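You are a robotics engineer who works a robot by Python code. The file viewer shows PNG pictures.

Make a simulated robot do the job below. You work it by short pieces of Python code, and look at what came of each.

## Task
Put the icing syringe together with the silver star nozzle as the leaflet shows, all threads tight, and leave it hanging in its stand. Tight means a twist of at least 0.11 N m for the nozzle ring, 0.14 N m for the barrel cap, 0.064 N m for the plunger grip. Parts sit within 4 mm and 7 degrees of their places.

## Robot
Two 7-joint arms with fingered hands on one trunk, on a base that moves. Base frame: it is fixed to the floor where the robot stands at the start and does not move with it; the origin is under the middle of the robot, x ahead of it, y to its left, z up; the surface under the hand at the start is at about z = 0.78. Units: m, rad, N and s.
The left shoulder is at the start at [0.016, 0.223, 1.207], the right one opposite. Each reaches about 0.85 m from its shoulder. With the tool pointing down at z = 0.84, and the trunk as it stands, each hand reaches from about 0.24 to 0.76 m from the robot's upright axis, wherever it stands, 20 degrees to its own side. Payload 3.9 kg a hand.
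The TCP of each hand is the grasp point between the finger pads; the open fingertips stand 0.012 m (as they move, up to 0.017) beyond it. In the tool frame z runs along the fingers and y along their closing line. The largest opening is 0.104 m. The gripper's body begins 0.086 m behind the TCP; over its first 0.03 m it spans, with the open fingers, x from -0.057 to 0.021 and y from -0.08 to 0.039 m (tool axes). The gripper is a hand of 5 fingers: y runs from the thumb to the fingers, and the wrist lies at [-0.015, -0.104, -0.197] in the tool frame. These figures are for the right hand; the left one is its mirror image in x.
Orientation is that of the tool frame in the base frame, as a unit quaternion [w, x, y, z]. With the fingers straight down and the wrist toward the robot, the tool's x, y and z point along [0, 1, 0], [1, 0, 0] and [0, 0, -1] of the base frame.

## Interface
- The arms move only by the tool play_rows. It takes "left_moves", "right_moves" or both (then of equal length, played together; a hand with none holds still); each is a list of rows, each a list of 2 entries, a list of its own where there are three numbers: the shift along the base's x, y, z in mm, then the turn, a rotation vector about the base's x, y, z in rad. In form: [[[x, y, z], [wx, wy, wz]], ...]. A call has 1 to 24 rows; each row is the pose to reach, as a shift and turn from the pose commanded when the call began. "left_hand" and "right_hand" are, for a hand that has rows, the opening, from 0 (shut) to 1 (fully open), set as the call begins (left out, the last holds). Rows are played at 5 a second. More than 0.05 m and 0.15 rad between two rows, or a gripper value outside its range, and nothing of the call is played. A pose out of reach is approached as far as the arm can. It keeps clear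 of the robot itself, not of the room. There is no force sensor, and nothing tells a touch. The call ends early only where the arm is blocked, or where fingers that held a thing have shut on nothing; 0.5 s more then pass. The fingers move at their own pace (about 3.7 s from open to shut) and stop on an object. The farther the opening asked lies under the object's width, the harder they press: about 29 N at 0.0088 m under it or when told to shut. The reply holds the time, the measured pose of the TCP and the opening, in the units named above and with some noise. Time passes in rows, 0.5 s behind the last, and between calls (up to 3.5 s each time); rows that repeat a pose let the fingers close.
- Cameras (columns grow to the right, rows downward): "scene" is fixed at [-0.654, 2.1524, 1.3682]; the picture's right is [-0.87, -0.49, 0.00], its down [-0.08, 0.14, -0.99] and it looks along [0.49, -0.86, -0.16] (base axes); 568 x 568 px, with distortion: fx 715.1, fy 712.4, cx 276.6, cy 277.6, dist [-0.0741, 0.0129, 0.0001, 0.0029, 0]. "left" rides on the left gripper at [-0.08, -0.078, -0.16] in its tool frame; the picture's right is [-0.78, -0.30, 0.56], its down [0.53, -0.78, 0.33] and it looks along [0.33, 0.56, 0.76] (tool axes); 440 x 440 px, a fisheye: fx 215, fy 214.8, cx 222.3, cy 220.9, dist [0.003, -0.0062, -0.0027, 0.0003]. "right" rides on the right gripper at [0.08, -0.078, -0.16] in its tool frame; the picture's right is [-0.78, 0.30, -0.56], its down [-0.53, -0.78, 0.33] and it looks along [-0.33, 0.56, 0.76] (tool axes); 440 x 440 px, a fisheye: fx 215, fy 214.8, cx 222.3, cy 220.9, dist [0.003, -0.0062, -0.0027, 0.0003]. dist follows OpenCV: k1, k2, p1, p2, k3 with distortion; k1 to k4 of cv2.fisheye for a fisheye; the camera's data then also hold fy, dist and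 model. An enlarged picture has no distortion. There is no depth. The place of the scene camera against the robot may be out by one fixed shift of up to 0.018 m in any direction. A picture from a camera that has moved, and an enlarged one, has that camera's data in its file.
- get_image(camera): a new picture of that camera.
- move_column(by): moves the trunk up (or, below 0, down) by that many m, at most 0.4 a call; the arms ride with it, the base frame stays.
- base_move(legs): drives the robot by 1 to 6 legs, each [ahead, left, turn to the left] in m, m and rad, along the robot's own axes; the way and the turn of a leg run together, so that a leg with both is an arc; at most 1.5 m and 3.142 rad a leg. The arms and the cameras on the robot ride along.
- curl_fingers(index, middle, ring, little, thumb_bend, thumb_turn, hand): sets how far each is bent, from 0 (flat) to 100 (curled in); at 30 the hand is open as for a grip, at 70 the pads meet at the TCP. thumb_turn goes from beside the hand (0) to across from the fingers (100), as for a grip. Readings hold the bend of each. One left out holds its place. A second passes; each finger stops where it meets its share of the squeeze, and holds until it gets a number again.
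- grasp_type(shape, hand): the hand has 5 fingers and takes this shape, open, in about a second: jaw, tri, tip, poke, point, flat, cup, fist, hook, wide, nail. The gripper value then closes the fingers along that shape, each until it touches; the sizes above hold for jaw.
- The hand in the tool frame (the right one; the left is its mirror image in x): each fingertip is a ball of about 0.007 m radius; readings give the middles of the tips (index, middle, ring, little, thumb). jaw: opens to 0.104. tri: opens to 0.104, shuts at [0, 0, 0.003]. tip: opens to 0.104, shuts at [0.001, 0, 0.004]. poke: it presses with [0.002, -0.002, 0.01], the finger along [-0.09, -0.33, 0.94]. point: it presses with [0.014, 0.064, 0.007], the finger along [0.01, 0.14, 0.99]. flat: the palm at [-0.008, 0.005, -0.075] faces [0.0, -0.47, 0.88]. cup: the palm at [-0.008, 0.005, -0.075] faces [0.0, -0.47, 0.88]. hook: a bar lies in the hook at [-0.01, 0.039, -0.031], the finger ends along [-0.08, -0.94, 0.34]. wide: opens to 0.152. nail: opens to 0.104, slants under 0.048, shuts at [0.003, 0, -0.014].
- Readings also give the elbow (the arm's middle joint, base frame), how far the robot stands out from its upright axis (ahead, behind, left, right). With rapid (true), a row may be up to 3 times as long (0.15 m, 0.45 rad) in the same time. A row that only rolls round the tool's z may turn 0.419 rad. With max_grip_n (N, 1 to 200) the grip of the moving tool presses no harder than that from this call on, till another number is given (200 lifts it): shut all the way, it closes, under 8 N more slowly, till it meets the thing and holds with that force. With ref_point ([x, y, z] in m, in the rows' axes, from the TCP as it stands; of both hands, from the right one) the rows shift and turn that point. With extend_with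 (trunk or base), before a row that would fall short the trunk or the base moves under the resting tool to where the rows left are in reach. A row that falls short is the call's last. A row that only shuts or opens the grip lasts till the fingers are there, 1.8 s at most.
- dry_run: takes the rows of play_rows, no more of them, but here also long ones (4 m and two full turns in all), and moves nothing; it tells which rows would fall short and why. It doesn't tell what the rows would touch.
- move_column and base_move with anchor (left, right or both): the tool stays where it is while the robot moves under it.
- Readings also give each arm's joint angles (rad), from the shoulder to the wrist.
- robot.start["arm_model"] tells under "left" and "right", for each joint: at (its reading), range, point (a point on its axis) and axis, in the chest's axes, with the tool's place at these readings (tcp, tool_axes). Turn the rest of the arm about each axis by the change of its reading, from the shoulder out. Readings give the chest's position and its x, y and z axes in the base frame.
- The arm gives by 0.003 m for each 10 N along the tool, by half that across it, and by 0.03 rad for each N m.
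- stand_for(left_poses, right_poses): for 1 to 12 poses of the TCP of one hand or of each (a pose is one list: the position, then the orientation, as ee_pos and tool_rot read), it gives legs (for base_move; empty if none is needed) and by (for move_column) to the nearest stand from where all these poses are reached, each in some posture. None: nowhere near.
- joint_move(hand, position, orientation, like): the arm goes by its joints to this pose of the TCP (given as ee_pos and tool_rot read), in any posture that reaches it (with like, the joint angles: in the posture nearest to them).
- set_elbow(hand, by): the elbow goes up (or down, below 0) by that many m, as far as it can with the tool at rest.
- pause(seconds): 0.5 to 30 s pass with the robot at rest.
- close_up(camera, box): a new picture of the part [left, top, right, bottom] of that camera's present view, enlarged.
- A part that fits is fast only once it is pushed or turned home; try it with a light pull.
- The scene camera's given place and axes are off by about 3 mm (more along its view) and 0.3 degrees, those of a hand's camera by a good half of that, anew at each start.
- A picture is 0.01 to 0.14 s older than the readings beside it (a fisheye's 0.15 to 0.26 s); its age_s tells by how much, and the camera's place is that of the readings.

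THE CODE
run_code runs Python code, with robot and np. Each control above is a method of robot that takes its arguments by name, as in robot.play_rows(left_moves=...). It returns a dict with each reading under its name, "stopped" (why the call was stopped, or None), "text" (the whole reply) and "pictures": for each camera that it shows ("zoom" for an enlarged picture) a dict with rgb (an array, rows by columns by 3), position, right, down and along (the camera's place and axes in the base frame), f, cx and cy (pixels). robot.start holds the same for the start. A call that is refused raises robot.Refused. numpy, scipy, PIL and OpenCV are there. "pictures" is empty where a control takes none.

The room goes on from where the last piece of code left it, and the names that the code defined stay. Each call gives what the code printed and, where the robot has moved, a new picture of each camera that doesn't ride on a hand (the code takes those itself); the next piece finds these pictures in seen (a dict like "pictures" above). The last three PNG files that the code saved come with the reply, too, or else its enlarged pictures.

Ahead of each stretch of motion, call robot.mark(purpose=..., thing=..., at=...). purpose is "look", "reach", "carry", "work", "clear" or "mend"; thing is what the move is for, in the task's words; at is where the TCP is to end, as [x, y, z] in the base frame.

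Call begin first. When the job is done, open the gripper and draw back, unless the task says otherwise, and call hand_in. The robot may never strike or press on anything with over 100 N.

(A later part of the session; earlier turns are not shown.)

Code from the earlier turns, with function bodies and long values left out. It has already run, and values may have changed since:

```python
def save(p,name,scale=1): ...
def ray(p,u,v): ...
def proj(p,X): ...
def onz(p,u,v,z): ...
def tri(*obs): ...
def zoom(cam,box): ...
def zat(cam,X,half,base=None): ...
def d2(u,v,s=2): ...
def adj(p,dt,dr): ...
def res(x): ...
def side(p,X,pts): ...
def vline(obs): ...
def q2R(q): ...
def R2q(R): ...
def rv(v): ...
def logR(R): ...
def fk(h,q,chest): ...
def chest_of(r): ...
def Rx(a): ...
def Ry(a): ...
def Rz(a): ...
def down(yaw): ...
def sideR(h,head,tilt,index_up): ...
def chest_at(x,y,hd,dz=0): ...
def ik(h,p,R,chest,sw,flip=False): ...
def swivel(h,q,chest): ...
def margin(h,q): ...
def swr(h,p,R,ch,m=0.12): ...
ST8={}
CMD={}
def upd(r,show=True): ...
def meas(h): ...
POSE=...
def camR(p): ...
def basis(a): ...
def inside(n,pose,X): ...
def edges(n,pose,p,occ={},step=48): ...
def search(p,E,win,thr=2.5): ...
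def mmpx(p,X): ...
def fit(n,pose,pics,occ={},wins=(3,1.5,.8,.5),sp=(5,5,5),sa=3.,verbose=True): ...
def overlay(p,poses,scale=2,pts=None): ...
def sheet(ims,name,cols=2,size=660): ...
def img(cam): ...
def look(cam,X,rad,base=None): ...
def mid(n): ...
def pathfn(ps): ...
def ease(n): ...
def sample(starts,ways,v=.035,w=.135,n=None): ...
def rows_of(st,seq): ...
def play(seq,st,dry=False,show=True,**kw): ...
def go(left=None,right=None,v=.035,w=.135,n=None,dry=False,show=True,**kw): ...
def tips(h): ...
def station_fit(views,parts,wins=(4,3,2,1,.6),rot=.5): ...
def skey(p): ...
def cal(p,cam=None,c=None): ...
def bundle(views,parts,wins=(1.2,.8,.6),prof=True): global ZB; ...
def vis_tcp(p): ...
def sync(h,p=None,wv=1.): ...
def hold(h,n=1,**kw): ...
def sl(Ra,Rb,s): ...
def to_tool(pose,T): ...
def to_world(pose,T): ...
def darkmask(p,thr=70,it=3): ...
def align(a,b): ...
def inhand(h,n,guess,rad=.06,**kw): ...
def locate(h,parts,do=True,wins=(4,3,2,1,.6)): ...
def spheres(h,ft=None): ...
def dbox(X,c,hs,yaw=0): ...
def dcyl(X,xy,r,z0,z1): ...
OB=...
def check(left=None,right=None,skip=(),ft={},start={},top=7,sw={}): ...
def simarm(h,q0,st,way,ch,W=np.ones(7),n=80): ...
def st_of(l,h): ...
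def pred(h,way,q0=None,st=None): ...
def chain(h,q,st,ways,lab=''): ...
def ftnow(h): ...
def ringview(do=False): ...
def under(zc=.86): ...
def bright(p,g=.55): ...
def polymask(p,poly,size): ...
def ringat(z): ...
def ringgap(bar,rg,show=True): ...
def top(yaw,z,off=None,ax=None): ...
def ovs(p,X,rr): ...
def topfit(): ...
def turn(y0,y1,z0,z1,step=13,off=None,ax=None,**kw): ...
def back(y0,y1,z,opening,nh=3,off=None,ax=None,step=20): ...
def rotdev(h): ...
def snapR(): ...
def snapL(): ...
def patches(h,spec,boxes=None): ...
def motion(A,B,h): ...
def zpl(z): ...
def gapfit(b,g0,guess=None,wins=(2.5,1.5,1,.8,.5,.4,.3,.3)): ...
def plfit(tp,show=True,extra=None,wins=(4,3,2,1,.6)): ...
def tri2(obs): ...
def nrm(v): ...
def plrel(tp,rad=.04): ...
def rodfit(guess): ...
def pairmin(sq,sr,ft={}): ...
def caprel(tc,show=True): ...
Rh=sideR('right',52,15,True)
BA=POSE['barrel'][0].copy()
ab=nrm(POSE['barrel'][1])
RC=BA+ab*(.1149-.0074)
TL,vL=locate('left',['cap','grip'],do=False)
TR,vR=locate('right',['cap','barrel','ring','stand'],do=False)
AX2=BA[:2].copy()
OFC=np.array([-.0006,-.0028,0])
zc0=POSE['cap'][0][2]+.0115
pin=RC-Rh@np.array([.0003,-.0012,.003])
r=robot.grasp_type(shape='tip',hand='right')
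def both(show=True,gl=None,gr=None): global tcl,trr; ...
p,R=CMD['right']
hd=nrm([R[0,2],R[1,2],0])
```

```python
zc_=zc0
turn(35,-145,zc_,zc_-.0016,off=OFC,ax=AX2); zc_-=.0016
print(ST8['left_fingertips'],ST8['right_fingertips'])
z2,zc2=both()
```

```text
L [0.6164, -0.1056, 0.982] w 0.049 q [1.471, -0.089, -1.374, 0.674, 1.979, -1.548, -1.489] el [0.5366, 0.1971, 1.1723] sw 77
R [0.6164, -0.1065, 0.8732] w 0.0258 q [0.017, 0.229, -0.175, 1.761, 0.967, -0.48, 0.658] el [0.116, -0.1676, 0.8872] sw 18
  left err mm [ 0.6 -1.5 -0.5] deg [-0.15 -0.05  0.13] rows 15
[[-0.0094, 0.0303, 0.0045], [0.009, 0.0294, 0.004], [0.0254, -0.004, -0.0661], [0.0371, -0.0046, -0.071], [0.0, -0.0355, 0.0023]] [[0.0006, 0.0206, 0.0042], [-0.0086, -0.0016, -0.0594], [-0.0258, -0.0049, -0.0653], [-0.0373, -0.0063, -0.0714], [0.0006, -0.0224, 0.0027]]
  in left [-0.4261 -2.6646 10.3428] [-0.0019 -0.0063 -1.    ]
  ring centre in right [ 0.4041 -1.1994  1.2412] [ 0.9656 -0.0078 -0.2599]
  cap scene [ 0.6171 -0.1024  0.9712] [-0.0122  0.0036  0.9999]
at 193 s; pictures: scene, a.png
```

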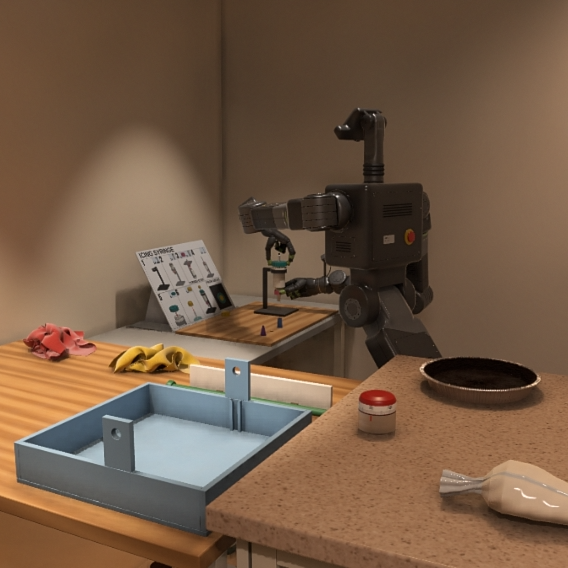

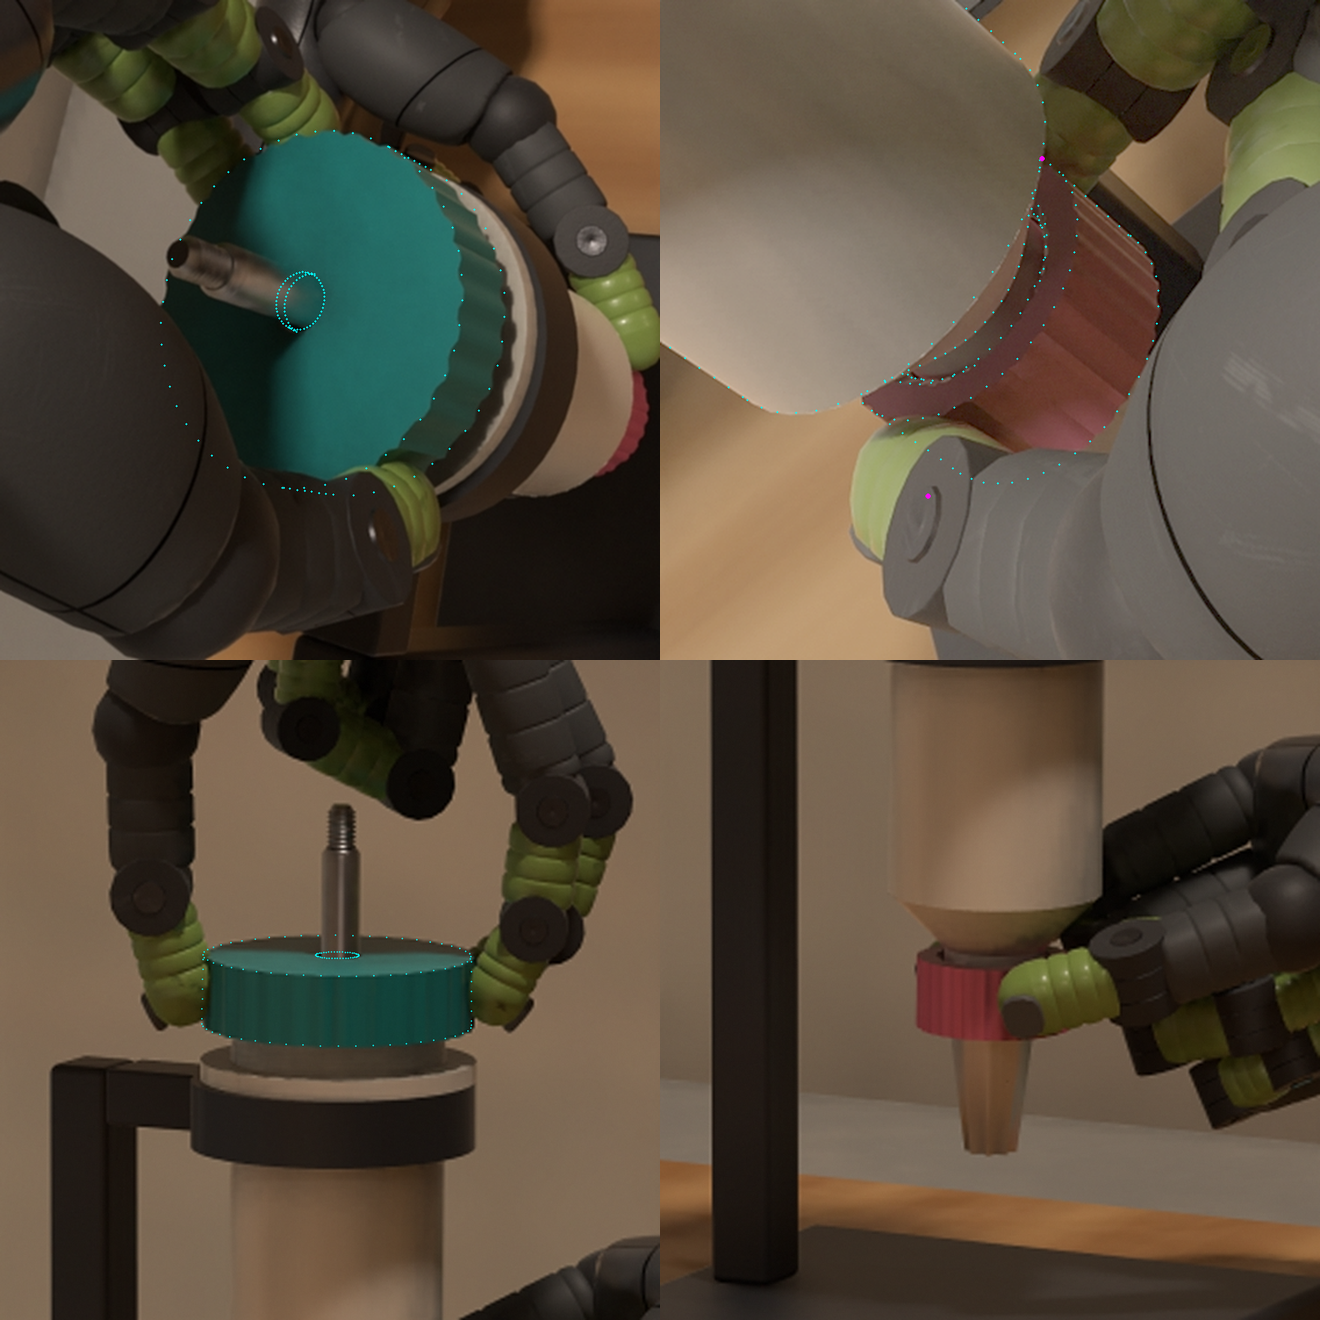

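```python
OFC=np.array([-.0006,-.0022,0]); AX2=AX2+np.array([.0005,.0004])
back(-145,35,zc_,.62,3,OFC,AX2)
hold('left',1,left_hand=0)
turn(35,-145,zc_,zc_-.0015,off=OFC,ax=AX2); zc_-=.0015
print(ST8['left_fingertips'],ST8['right_fingertips'])
z3,zc3=both(); rotdev('left'); rotdev('right')
```

```text
left t 198.8 w 0.0487 [52.0, 53.0, 98.0, 99.0, 50.0, 100.0] [[-0.0096, 0.0308, 0.0043], [0.0092, 0.0296, 0.0041], [0.0248, -0.0074, -0.0603], [0.0361, -0.0078, -0.0661], [0.0007, -0.0349, 0.0027]] [0.6191, -0.1004, 0.9813]
L [0.6157, -0.1052, 0.9783] w 0.0478 q [1.484, -0.091, -1.408, 0.667, 2.014, -1.543, -1.497] el [0.5366, 0.1933, 1.1766] sw 79
R [0.6167, -0.1068, 0.8732] w 0.0256 q [0.017, 0.229, -0.175, 1.763, 0.965, -0.482, 0.66] el [0.115, -0.168, 0.8862] sw 18
  left err mm [-1.  -1.8 -2.7] deg [ 0.11  0.2  -0.03] rows 15
[[-0.0086, 0.0298, 0.0046], [0.0092, 0.0296, 0.0041], [0.0253, -0.0041, -0.0655], [0.0369, -0.0049, -0.0701], [0.001, -0.0363, 0.0019]] [[0.0006, 0.0206, 0.0042], [-0.0086, -0.0016, -0.0594], [-0.0258, -0.0049, -0.0653], [-0.0373, -0.0063, -0.0714], [0.0006, -0.0224, 0.0027]]
  in left [-1.0553 -3.7337 10.2376] [-0.0052 -0.0091 -0.9999]
  ring centre in right [ 1.0619 -1.4289  1.13  ] [ 0.966  -0.0124 -0.2584]
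  cap scene [ 0.6171 -0.1025  0.9699] [-0.0178  0.015   0.9997]
  dev left [ 0.5  0.7 -2.9] about wrist line 2.2 mrad q [2.014, -1.543, -1.497]
  dev right [-1.   1.6  2.7] about wrist line -0.7 mrad q [0.965, -0.482, 0.66]
at 202 s; pictures: scene, a.png
```

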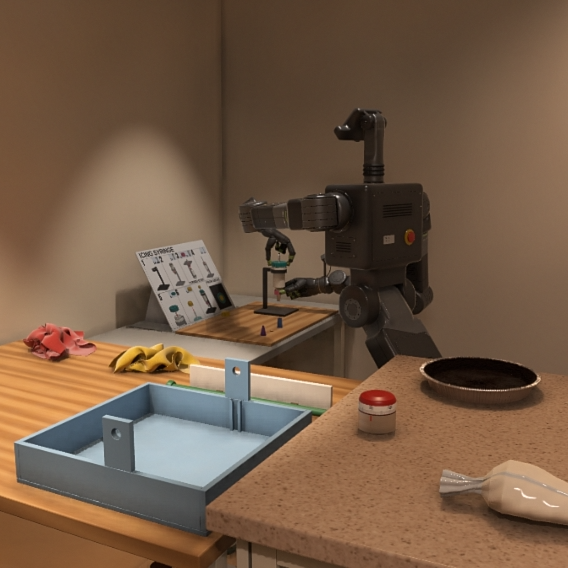

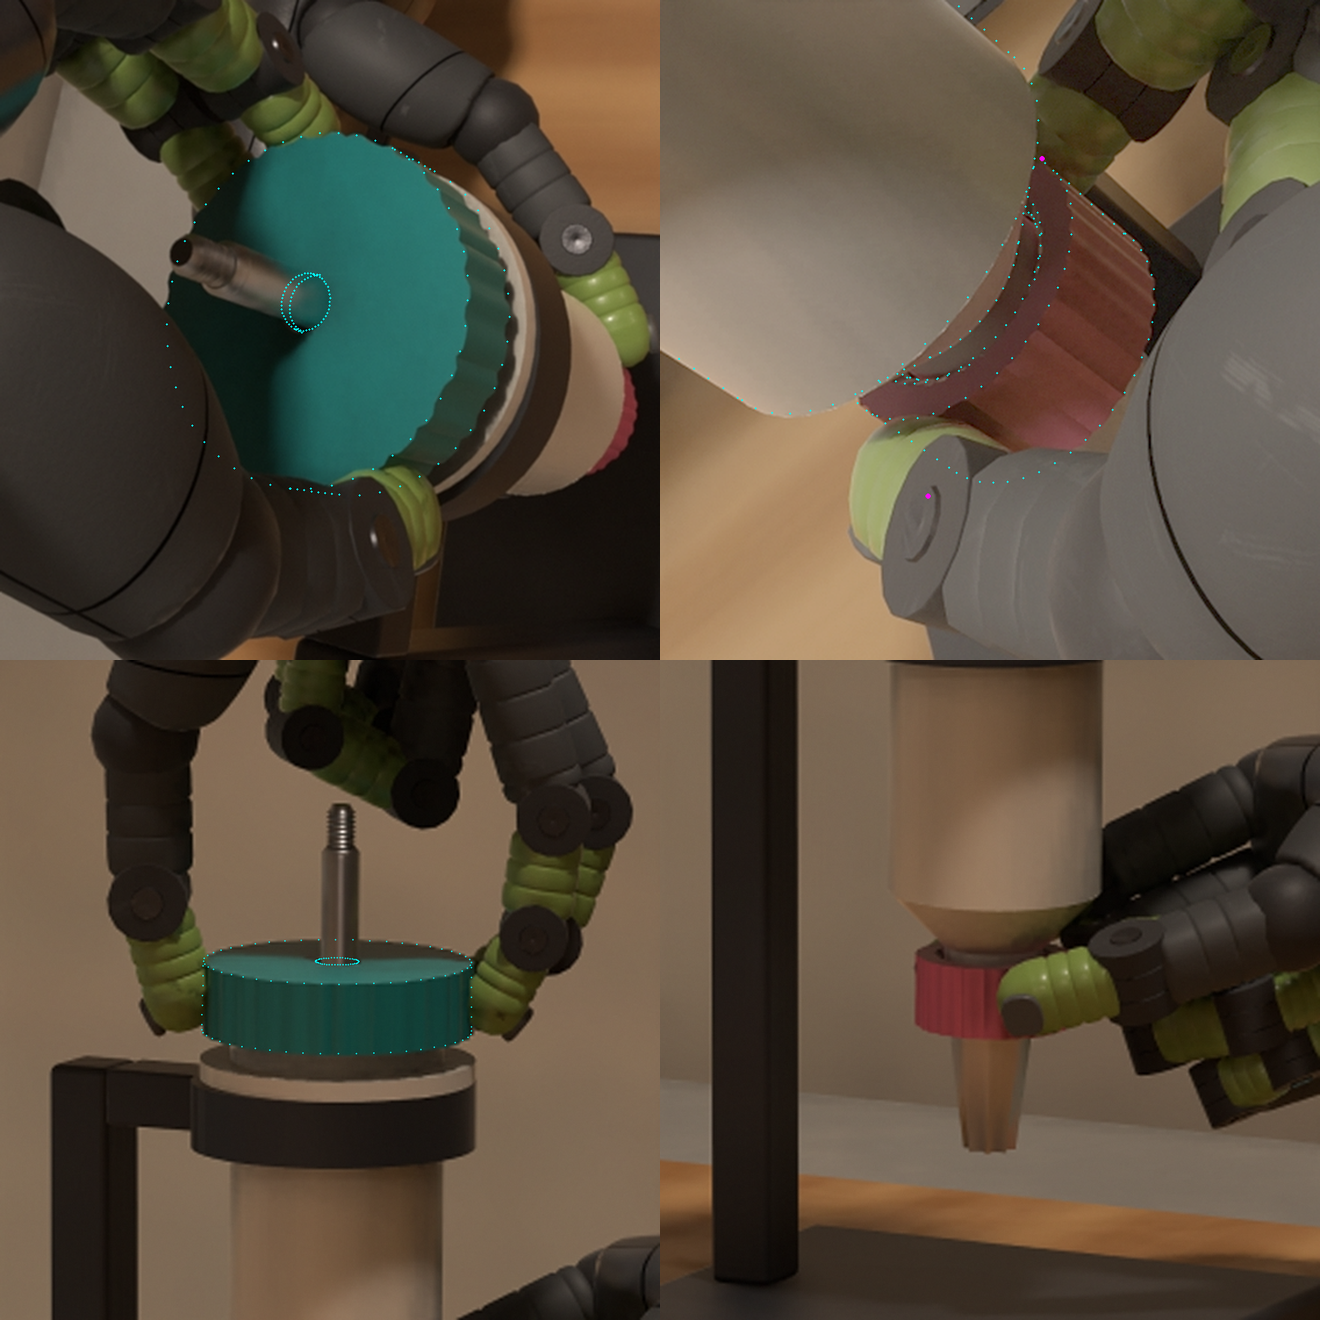

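```python
def back2(y0,y1,z0,z1,opening,nh,off,ax,step=20,**kw):
    n=int(np.ceil(abs(y1-y0)/step))+1
    seq=[CMD['left']]*nh+[top(y0+(y1-y0)*t,z0+(z1-z0)*t,off,ax) for t in ease(n)]
    return play({'left':seq,'right':[CMD['right']]*len(seq)},dict(CMD),left_hand=opening,show=False,**kw)
back2(-145,35,zc_,zc_,.62,3,OFC,AX2,max_grip_n=29)
print(ST8['right_grip_width'],ST8['right_fingertips'])
z4,zc4=both(); eL0=rotdev('left'); eR0=rotdev('right')
def capgap():
    zs=look('scene',BA-[0,0,.02],.05); c=fit('cap',POSE['cap'],[zs],wins=(3,2,1,.6,.4),sp=(.7,.7,4),sa=1,verbose=False)
    b=fit('barrel',POSE['barrel'],[zs],{'cap':c,'stand':POSE['stand']},wins=(1.5,1,.6,.4),sp=(.7,.7,3),sa=1,verbose=False)
    rg=fit('ring',POSE['ring'],[look('scene',RC,.04)],{'barrel':b},wins=(2,1,.6,.4),sp=(1,1,3),sa=1,verbose=False)
    POSE['cap']=(c[0],np.array([0,0,1.])); print('cap-barrel %.2f  cap-ring %.2f'%((c[0]-b[0])[2]*1e3,(c[0]-rg[0])[2]*1e3-114.9),'barrel',b[0],b[1],'ring',rg[0]); return zs
capgap()
```

```text
0.0239 [[0.0007, 0.0213, 0.0037], [-0.0094, -0.0021, -0.0579], [-0.0259, -0.0046, -0.066], [-0.0373, -0.0063, -0.0714], [0.0003, -0.0198, 0.0027]]
  in left [-0.2499 -2.6783  9.694 ] [-0.0017 -0.0085 -1.    ]
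  ring centre in right [ 1.3782 -0.5573  0.7636] [ 0.9662 -0.0155 -0.2575]
  cap scene [ 0.6179 -0.102   0.9701] [-0.0117  0.0136  0.9998]
  dev left [-3.3  4.1  2.2] about wrist line -2.4 mrad q [0.997, -1.92, 2.143]
  dev right [-0.7  2.6  3.3] about wrist line -0.2 mrad q [0.962, -0.485, 0.663]
cap-barrel -9.29  cap-ring -9.44 barrel [ 0.6174 -0.1014  0.9794] [ 0.0116 -0.0096 -0.9999] ring [ 0.6185 -0.102   0.8647]
at 207 s; pictures: scene, a.png
```

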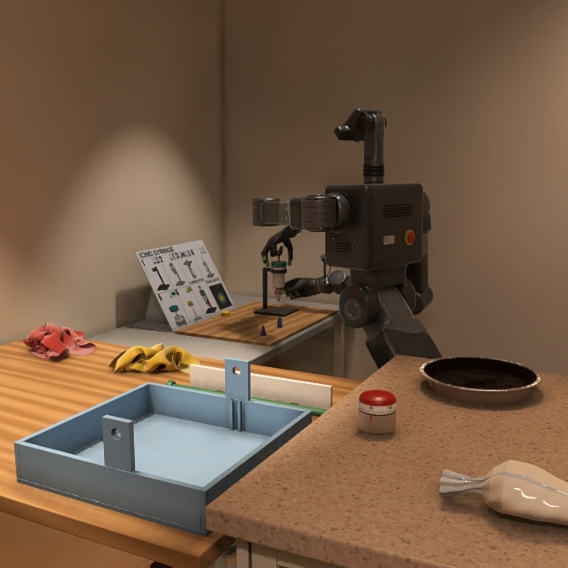

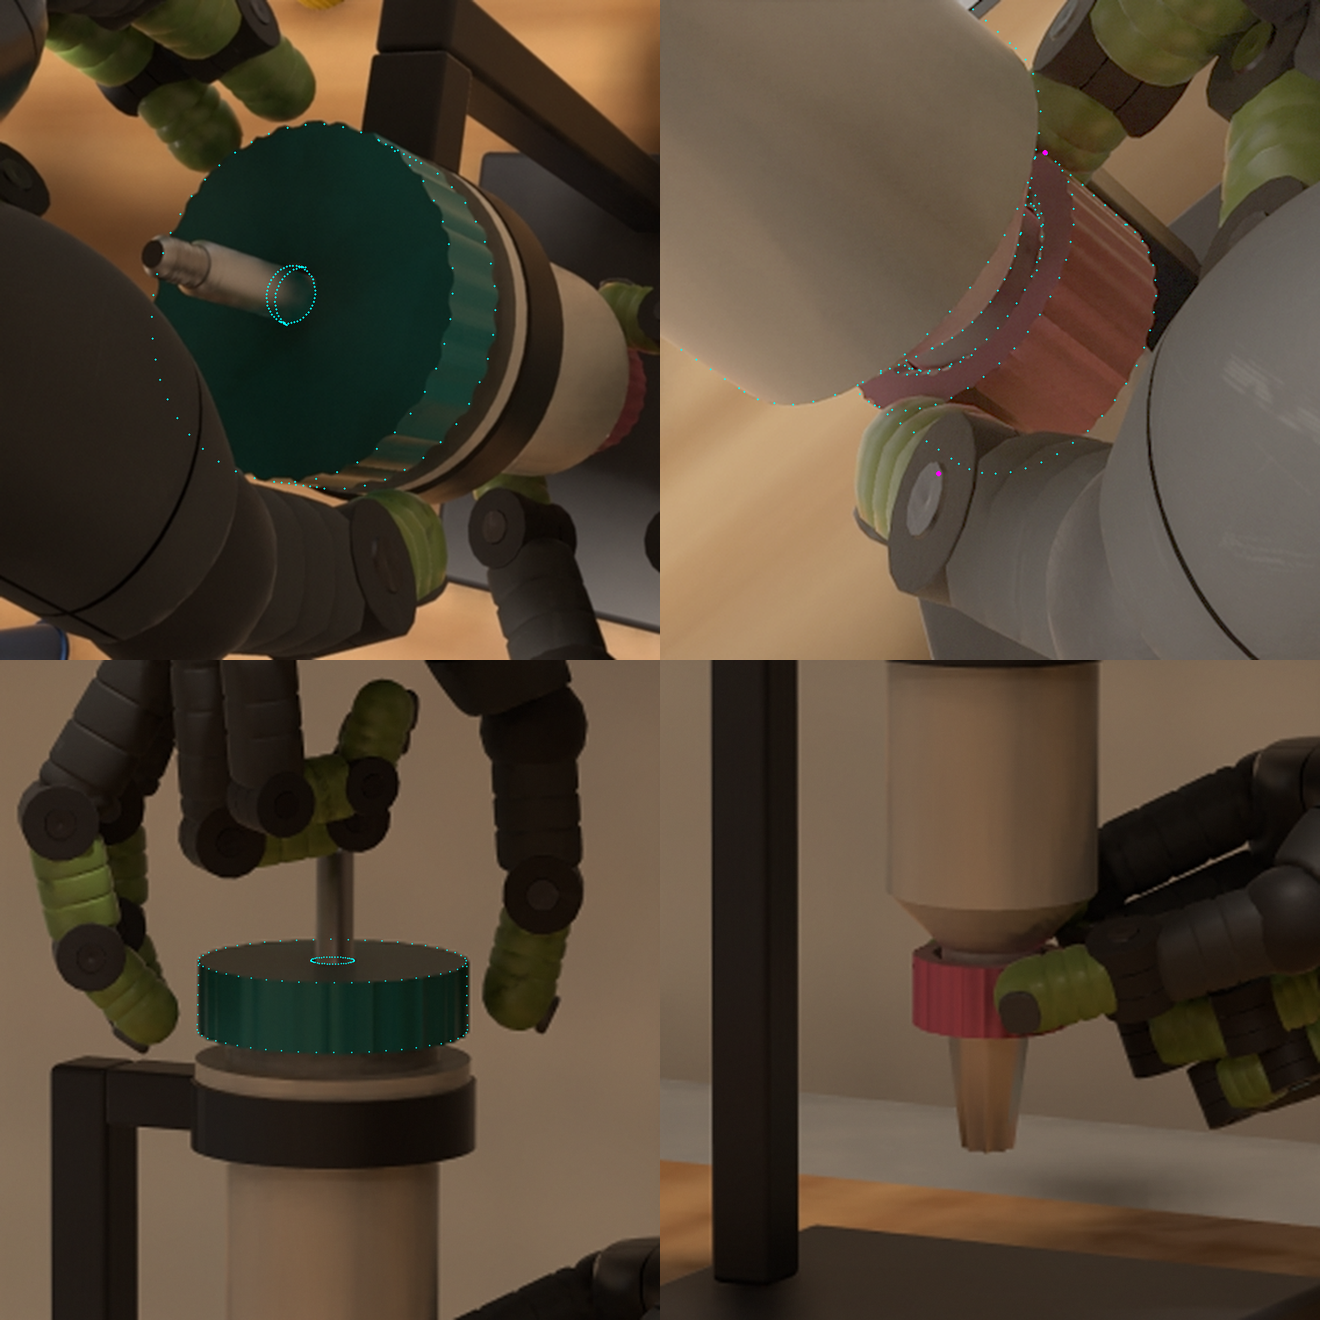

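```python
hold('left',1,left_hand=0,max_grip_n=9)
turn(35,-145,zc_,zc_-.0015,off=OFC,ax=AX2); zc_-=.0015
print(ST8['left_fingertips'],ST8['right_fingertips'])
z5,zc5=both(); rotdev('left'); rotdev('right'); capgap()
```

```text
left t 208.1 w 0.0488 [51.0, 52.0, 99.0, 100.0, 50.0, 100.0] [[-0.0092, 0.0322, 0.0046], [0.0088, 0.0306, 0.0032], [0.0248, -0.0065, -0.0611], [0.0361, -0.0064, -0.067], [0.0002, -0.0335, 0.0025]] [0.6201, -0.101, 0.9787]
L [0.6171, -0.1031, 0.9779] w 0.049 q [1.482, -0.091, -1.414, 0.663, 2.019, -1.543, -1.499] el [0.5398, 0.1934, 1.1748] sw 80
R [0.6185, -0.1087, 0.8743] w 0.0234 q [0.014, 0.223, -0.171, 1.765, 0.955, -0.476, 0.661] el [0.1156, -0.1636, 0.8866] sw 17
  left err mm [ 0.4  0.3 -1.6] deg [ 0.26  0.25 -0.03] rows 15
[[-0.0082, 0.0317, 0.0042], [0.0099, 0.0302, 0.0033], [0.0253, -0.005, -0.0648], [0.037, -0.0048, -0.0697], [-0.0012, -0.0345, 0.0028]] [[0.0007, 0.0213, 0.0037], [-0.0094, -0.0021, -0.0579], [-0.0259, -0.0046, -0.066], [-0.0373, -0.0063, -0.0714], [-0.0001, -0.021, 0.0037]]
  in left [-0.4996 -1.5193  9.6339] [-0.0026 -0.0079 -1.    ]
  ring centre in right [ 1.7325 -0.8298  1.2492] [ 0.9662 -0.0194 -0.257 ]
  cap scene [ 0.6177 -0.1023  0.969 ] [-0.0196  0.0095  0.9998]
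  dev left [3.  3.1 1.1] about wrist line -2.9 mrad q [2.019, -1.543, -1.499]
  dev right [-1.   1.5 -6.5] about wrist line 0.7 mrad q [0.955, -0.476, 0.661]
cap-barrel -11.04  cap-ring -11.44 barrel [ 0.6159 -0.1019  0.9799] [ 0.0226 -0.0072 -0.9997] ring [ 0.6182 -0.1022  0.8654]
at 212 s; pictures: scene, a.png
```

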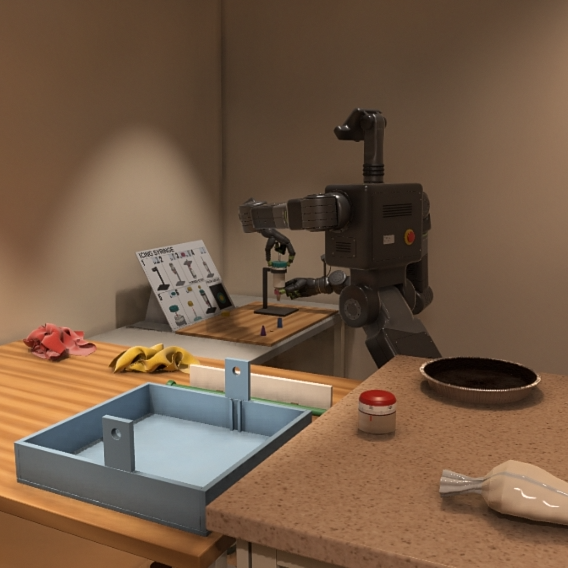

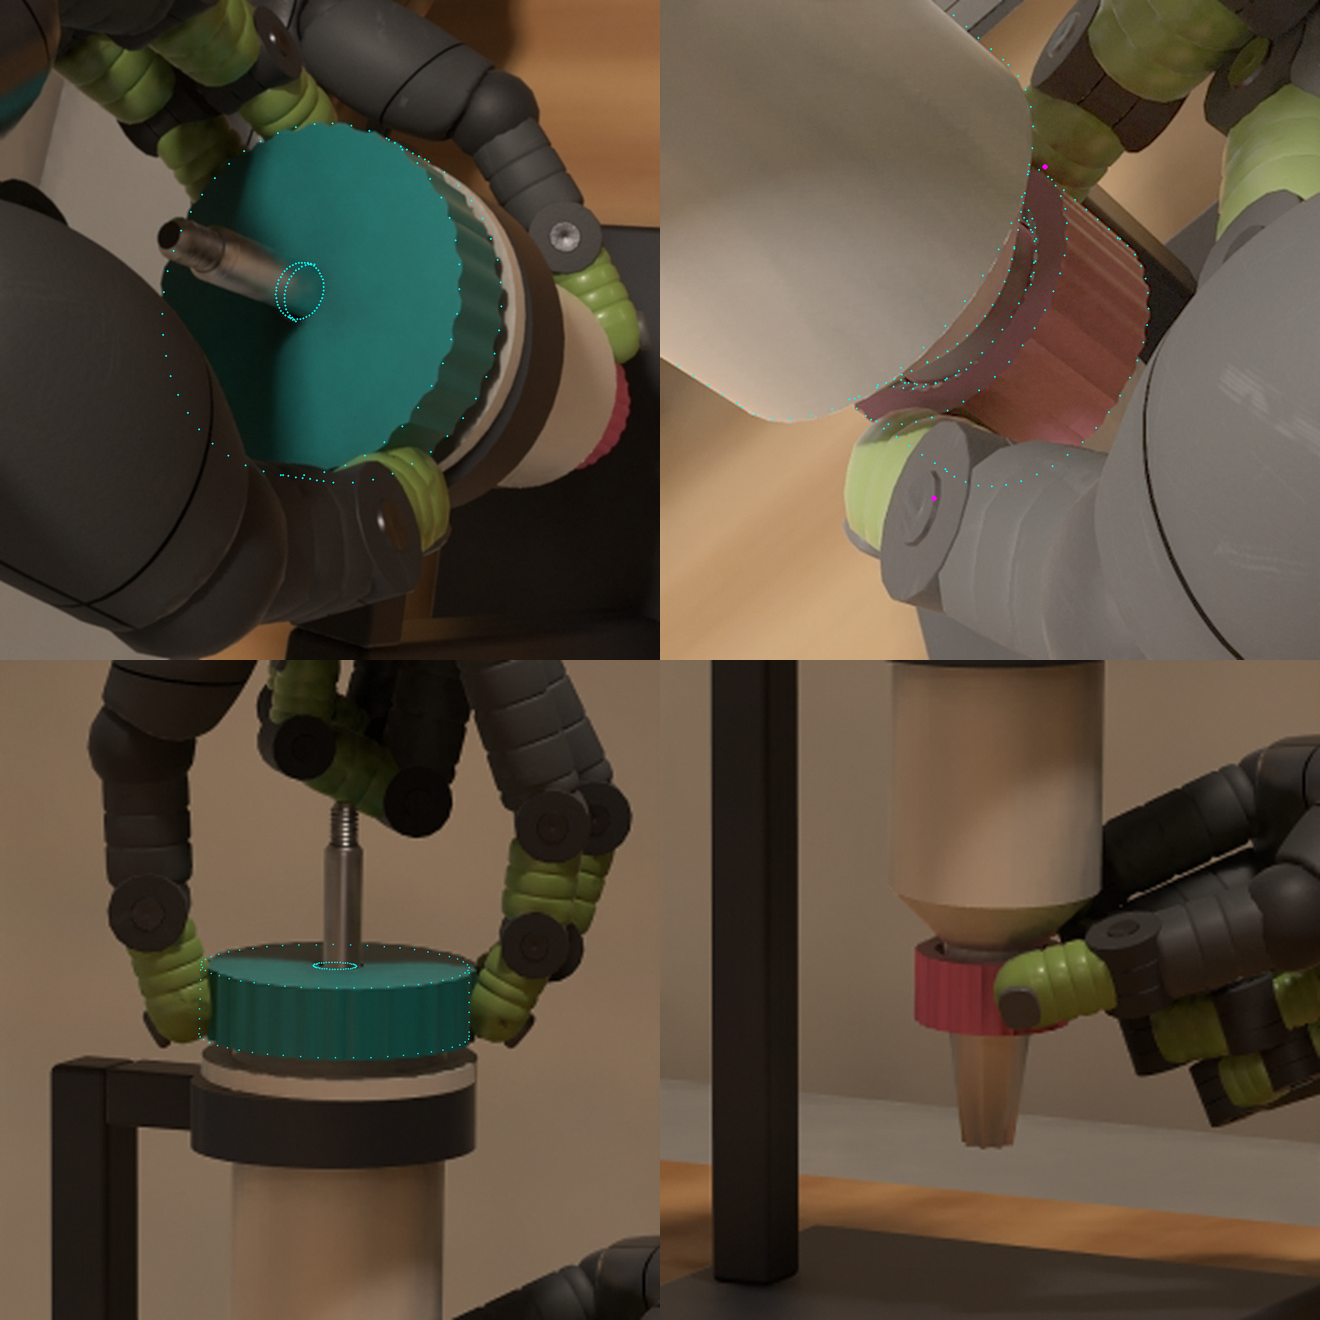

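```python
n=int(np.ceil(160/20))+1; seq=[CMD['left']]*3+[top(-145+160*t,zc_,OFC,AX2) for t in ease(n)]
pr_,Rr_=CMD['right']; sr=[CMD['right']]*3+[(pr_+np.array([-.0011,.0002,-.0008])*t,Rr_) for t in ease(n)]
play({'left':seq,'right':sr},dict(CMD),left_hand=.62,show=False)
eL0=rotdev('left'); eR0=rotdev('right'); capgap()
hold('left',1,left_hand=0,max_grip_n=9)
def snaps(): 
    return bright(zoom('left',[215,195,335,315])),bright(zoom('right',[150,210,240,300]))
A0=snaps(); rotdev('left'); rotdev('right')
turn(15,-45,zc_,zc_-.0005,off=OFC,ax=AX2); zc_-=.0005
print(ST8['left_fingertips'],ST8['right_fingertips'])
A1=snaps(); rotdev('left'); rotdev('right'); capgap()
sheet([A0[0],A1[0],A0[1],A1[1]],'a.png',2,660)
```

```text
dev left [-2.9  5.  -2.9] about wrist line 1.4 mrad q [0.974, -1.742, 1.948]
  dev right [-2.1  2.1 -2.2] about wrist line -0.7 mrad q [0.965, -0.475, 0.656]
cap-barrel -10.68  cap-ring -10.65 barrel [ 0.617  -0.1024  0.979 ] [-0.0001 -0.0042 -1.    ] ring [ 0.617  -0.1028  0.8641]
left t 217.1 w 0.0499 [51.0, 51.0, 99.0, 100.0, 51.0, 100.0] [[-0.0085, 0.0313, 0.0034], [0.0099, 0.0314, 0.0039], [0.0256, -0.0072, -0.0622], [0.0357, -0.0083, -0.0668], [0.0002, -0.0339, 0.0025]] [0.6187, -0.1009, 0.9779]
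  dev left [-4.8  4.4 -5.5] about wrist line 2.9 mrad q [0.974, -1.74, 1.943]
  dev right [-1.6  1.9 -2.3] about wrist line -0.3 mrad q [0.965, -0.475, 0.656]
L [0.619, -0.1033, 0.9771] w 0.0491 q [1.581, 0.192, -1.658, 1.583, 0.998, -1.115, 1.066] el [0.5672, 0.2824, 1.201] sw 94
R [0.6147, -0.1063, 0.8714] w 0.0237 q [0.005, 0.215, -0.166, 1.768, 0.941, -0.475, 0.667] el [0.1123, -0.1589, 0.8862] sw 17
  left err mm [-1.2 -0.6 -1.9] deg [ 0.04 -0.11  0.9 ] rows 6
[[-0.0085, 0.0313, 0.0034], [0.0101, 0.0297, 0.0042], [0.0254, -0.0056, -0.0655], [0.0372, -0.0055, -0.0704], [-0.0031, -0.0345, 0.0039]] [[0.0005, 0.0189, 0.0032], [-0.0094, -0.0021, -0.0579], [-0.0259, -0.0046, -0.066], [-0.0373, -0.0063, -0.0714], [0.002, -0.0208, 0.003]]
  dev left [ 0.8 -1.4 13.8] about wrist line -11.5 mrad q [0.998, -1.115, 1.066]
  dev right [ -2.1   2.5 -14.6] about wrist line 1.5 mrad q [0.941, -0.475, 0.667]
cap-barrel -10.76  cap-ring -10.66 barrel [ 0.6171 -0.103   0.9791] [-0.0015  0.005  -1.    ] ring [ 0.6171 -0.1027  0.8641]
at 219 s; pictures: scene, a.png
```

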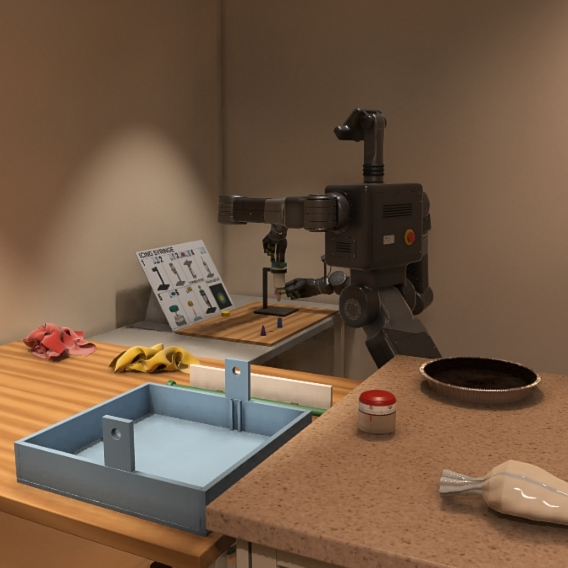

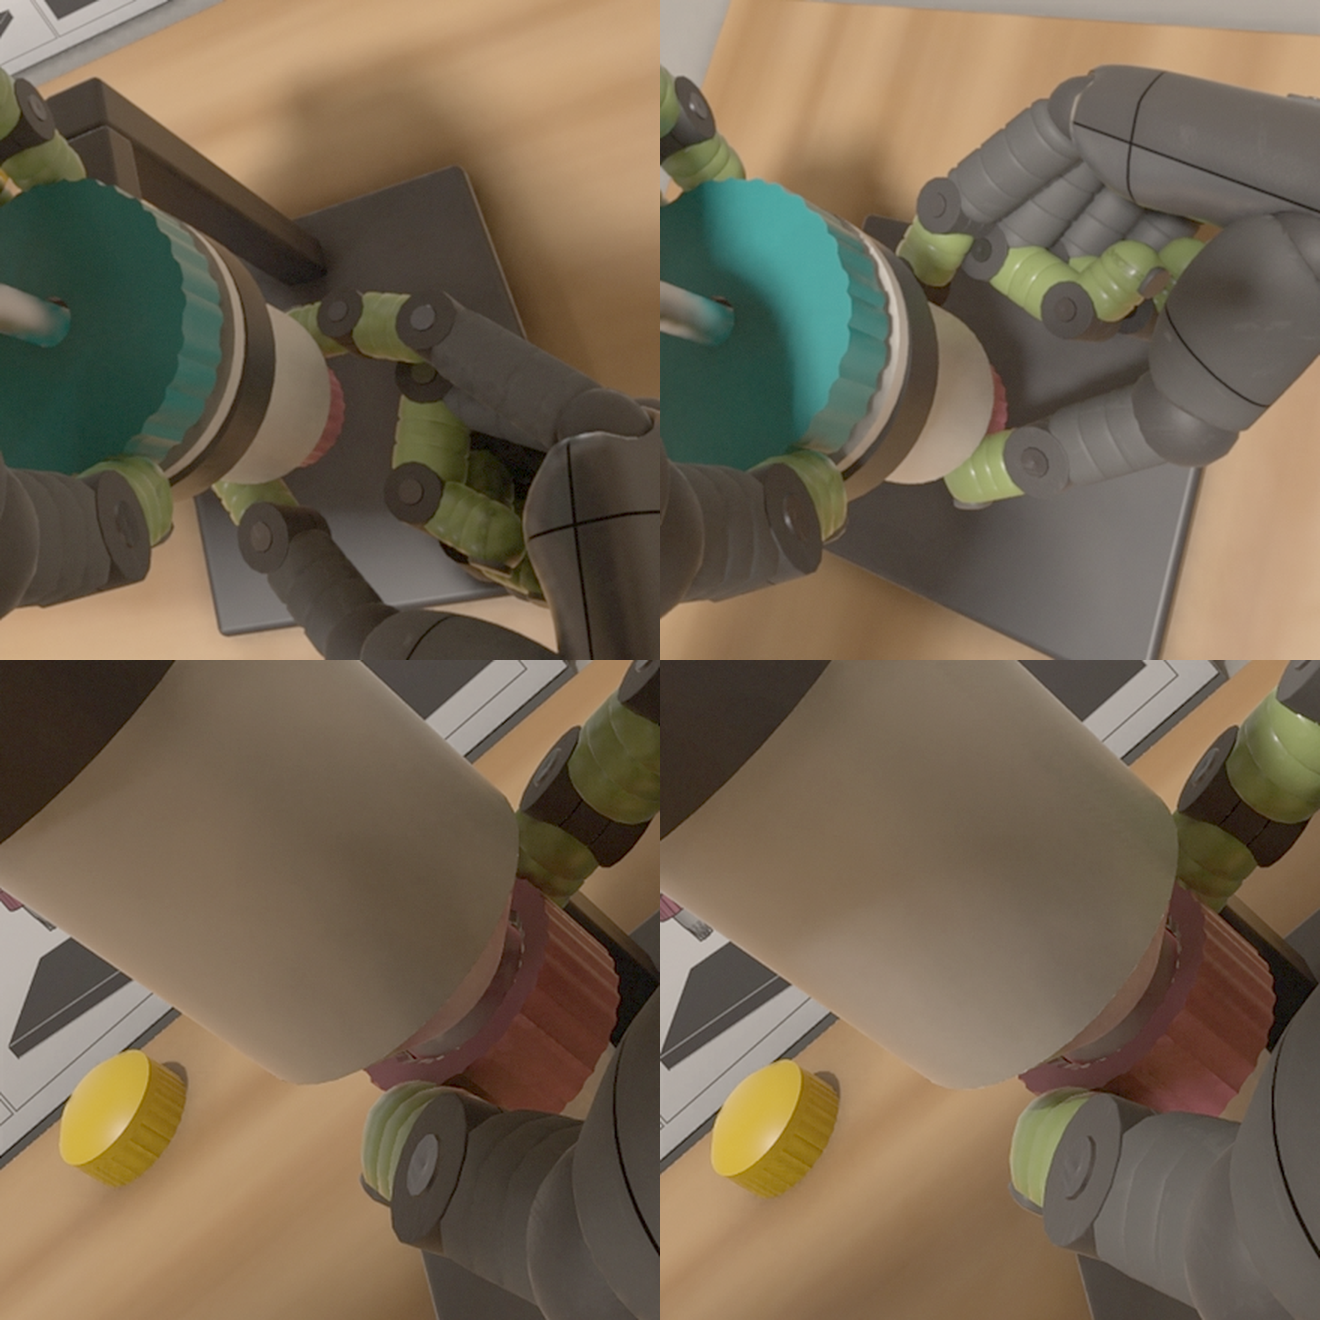

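```python
POSE['barrel']=(np.array([.6171,-.1026,.979]),np.array([0,0,-1.])); BA=POSE['barrel'][0].copy()
POSE['cap']=(BA-[0,0,.0107],np.array([0,0,1.])); POSE['plunger']=(BA-[0,0,.0862],np.array([0,0,1.])); POSE['ring']=(BA-[0,0,.1149],np.array([0,0,1.]))
OB['cap']=lambda X: dcyl(X,BA,.0283,.9683,.983)
GP=POSE['grip'][0]; pL,RL=CMD['left']; pR,RR=CMD['right']
Rd=sideR('right',52,6,True); RP=np.array([BA[0],BA[1],.9925]); pinr=RP-Rd@np.array([.0003,-.0005,.0033]); hd=nrm([Rd[0,2],Rd[1,2],0])
wayR=[(pR-hd*.04+[0,0,.003],RR),(pR-hd*.058+[0,0,.05],sl(RR,Rd,.4)),(pinr-hd*.055+[0,0,-.01],sl(RR,Rd,.9)),(pinr-hd*.032+[0,0,.004],Rd)]
OFG=np.array([-.0004,-.0012,0])
wayL=[(pL+[0,0,.058],down(-45)),(np.array([.66,-.045,1.04]),down(-47)),(np.array([.735,.03,.96]),down(-52)),top(-55,.845,OFG,GP)]
ftR=[[0.0,0.031,0.004],[-0.009,-0.004,-0.047],[-0.025,-0.007,-0.055],[-0.037,-0.009,-0.0615],[0,-0.032,0.003]]
ftL=[[-0.009,0.04,0.0035],[0.0087,0.04,0.0035],[0.025,-0.007,-0.055],[0.0377,-0.008,-0.062],[0,-0.04,0.0034]]
qr=pred('right',wayR+[(pinr,Rd)]); ql=pred('left',wayL)
check(left=wayL,right=wayR,ft={'right':ftR,'left':ftL},top=14)
check(right=[(pinr,Rd)],left=[top(-55,.8078,OFG,GP)],ft={'right':ftR,'left':ftL},top=10,start={'right':wayR[-1],'left':wayL[-1]})
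pred('left',[top(-55,.808,OFG,GP),(np.array([.73,.02,.98]),down(-20)),(np.array([.65,-.06,1.055]),down(15)),top(28,1.04,OFG,BA)],ql,wayL[-1])
```

```text
[-0.02  0.32 -0.16  1.79  1.08 -0.45  0.62] [ 0.091 -0.19   0.893] sw 24 m 0.72
   [-0.05  0.36 -0.14  1.82  1.15 -0.45  0.61] [ 0.08  -0.202  0.899] sw 28 m 0.70
   [-0.06  0.38 -0.09  1.89  1.15 -0.49  0.67] [ 0.075 -0.207  0.901] sw 29 m 0.63
   [-0.05  0.37 -0.06  1.95  1.11 -0.53  0.75] [ 0.078 -0.206  0.9  ] sw 27 m 0.57
   [-0.03  0.36 -0.03  2.    1.07 -0.58  0.83] [ 0.085 -0.203  0.898] sw 25 m 0.51
   [-0.    0.32 -0.03  2.03  1.02 -0.61  0.89] [ 0.096 -0.196  0.895] sw 22 m 0.48
   [ 0.04  0.26 -0.06  2.02  0.93 -0.63  0.93] [ 0.114 -0.179  0.89 ] sw 18 m 0.49
   [ 0.07  0.2  -0.1   1.99  0.86 -0.63  0.93] [ 0.128 -0.163  0.886] sw 14 m 0.52
   [ 1.66  0.2  -1.6   1.58  1.11 -1.17  1.  ] [0.564 0.284 1.23 ] sw 94 m 0.60
   [ 1.67  0.25 -1.59  1.6   1.14 -1.16  0.95] [0.566 0.302 1.233] sw 94 m 0.65
   [ 1.67  0.39 -1.58  1.63  1.19 -1.11  0.81] [0.567 0.346 1.23 ] sw 92 m 0.79
   [ 1.62  0.48 -1.59  1.6   1.22 -1.03  0.66] [0.566 0.377 1.216] sw 91 m 0.88
   [ 1.55  0.54 -1.6   1.54  1.25 -0.93  0.5 ] [0.562 0.397 1.194] sw 91 m 0.94
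   [ 1.48  0.55 -1.62  1.45  1.26 -0.84  0.38] [0.561 0.398 1.174] sw 91 m 0.95
   [ 1.4   0.52 -1.64  1.35  1.27 -0.75  0.28] [0.558 0.392 1.15 ] sw 92 m 0.92
   [ 1.32  0.49 -1.65  1.24  1.29 -0.66  0.19] [0.555 0.382 1.125] sw 92 m 0.89
L cap 1 (tip4 @0.02); L barrel 8 (tip4 @0.02); L sring 10 (tip4 @0.02); R barrel 12 (tip4 @0.02); R neck 13 (tip0 @0.02); R cap 13 (tip0 @1.00); L plunger 17 (mid2 @0.02); L sarm 18 (tip1 @0.02); L post 22 (tip1 @0.02); R post 24 (tip0 @0.02); R sring 28 (tip0 @1.00); R sbase 28 (prox3 @0.02); L grip 29 (tip4 @1.00); R plunger 33 (tip0 @1.00)
R cap -1 (prox2 @1.00); R sring 1 (prox2 @1.00); L board 3 (tip4 @1.00); R barrel 6 (prox2 @1.00); L table 13 (tip4 @1.00); L grip 15 (tip4 @0.83); L leaflet 17 (tip1 @1.00); R plunger 20 (tip4 @1.00); R sarm 27 (tip0 @1.00); R post 36 (tip0 @1.00)
   [ 1.26  0.45 -1.67  1.19  1.22 -0.61  0.26] [0.551 0.373 1.108] sw 93 m 0.86
   [ 1.34  0.49 -1.64  1.37  0.97 -0.8   0.71] [0.556 0.382 1.131] sw 91 m 0.89
   [ 1.46  0.48 -1.59  1.52  0.92 -1.08  1.  ] [0.563 0.378 1.166] sw 89 m 0.88
   [ 1.54  0.42 -1.56  1.58  0.92 -1.32  1.24] [0.567 0.356 1.191] sw 89 m 0.68
   [ 1.6   0.29 -1.53  1.56  0.94 -1.55  1.48] [0.568 0.315 1.21 ] sw 89 m 0.45
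   [ 1.64  0.12 -1.51  1.48  0.97 -1.76  1.7 ] [0.56  0.261 1.224] sw 90 m 0.25
   [ 1.64 -0.04 -1.5   1.34  0.99 -1.89  1.88] [0.543 0.209 1.225] sw 89 m 0.12
   [ 1.62 -0.19 -1.51  1.17  1.   -1.96  2.01] [0.521 0.164 1.217] sw 89 m 0.05
at 219 s; pictures: none, as the robot has not moved
```

```python
Rd=sideR('right',52,8,True); pinr=RP-Rd@np.array([.0003,-.0005,.0033])
wayR=[(pR-hd*.04+[0,0,.003],RR),(pR-hd*.058+[0,0,.05],sl(RR,Rd,.4)),(pinr-hd*.055+[0,0,-.01],sl(RR,Rd,.9)),(pinr-hd*.022+[0,0,.005],Rd)]
wayL=[(pL+[0,0,.058],down(-45)),(np.array([.66,-.045,1.04]),down(-47)),(np.array([.735,.03,.96]),down(-50)),top(-52,.85,OFG,GP)]
sq=sample({'left':CMD['left']},{'left':wayL})['left']; sr=sample({'right':CMD['right']},{'right':wayR},n=len(sq))['right']
sq=[CMD['left']]*4+sq; sr=[CMD['right']]*4+sr
check(left=wayL,right=wayR,ft={'right':ftR,'left':ftL},top=10)
robot.mark(purpose='reach',thing='plunger grip',at=[float(GP[0]),float(GP[1]),.808])
play({'left':sq,'right':sr},dict(CMD),left_hand=.64,right_hand=.44)
print(ST8['left_fingertips'],ST8['right_fingertips'])
zs=capgap()
sheet([look('scene',BA-[0,0,.04],.1),look('scene',BA+[-.02,-.02,.005],.05),img('left'),img('right')],'a.png',2,660)
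```

```text
L cap 1 (tip4 @0.02); L barrel 8 (tip4 @0.02); R cap 10 (tip4 @1.00); L sring 10 (tip4 @0.02); R barrel 12 (tip4 @0.02); R neck 13 (tip0 @0.02); L plunger 17 (mid2 @0.02); L sarm 18 (tip1 @0.02); L post 22 (tip1 @0.02); R sring 23 (prox2 @1.00)
L [0.7594, 0.041, 0.8482] w 0.0671 q [1.342, 0.496, -1.672, 1.281, 1.227, -0.672, 0.312] el [0.5608, 0.3843, 1.1287] sw 93
R [0.6006, -0.1241, 0.9968] w 0.0457 q [0.051, 0.257, -0.058, 2.046, 0.878, -0.679, 0.963] el [0.1205, -0.1826, 0.8914] sw 17
  left err mm [-1.1 -0.2 -1.8] deg [-0.07  0.22  0.07] rows 19
  right err mm [-1.3 -1.2 -0.9] deg [-0.17  0.04  0.05] rows 19
[[-0.0086, 0.0398, 0.0044], [0.0087, 0.0397, 0.0034], [0.0252, -0.007, -0.0559], [0.0356, -0.0091, -0.0624], [0.0, -0.0415, 0.0035]] [[0.0006, 0.03, 0.0042], [-0.0083, -0.0037, -0.0488], [-0.0245, -0.0068, -0.0543], [-0.036, -0.0078, -0.0625], [0.0002, -0.0315, 0.0032]]
cap-barrel -10.73  cap-ring -10.64 barrel [ 0.6173 -0.1029  0.9786] [-0.0021  0.0043 -1.    ] ring [ 0.6173 -0.1024  0.8636]
at 225 s; pictures: scene, a.png
```

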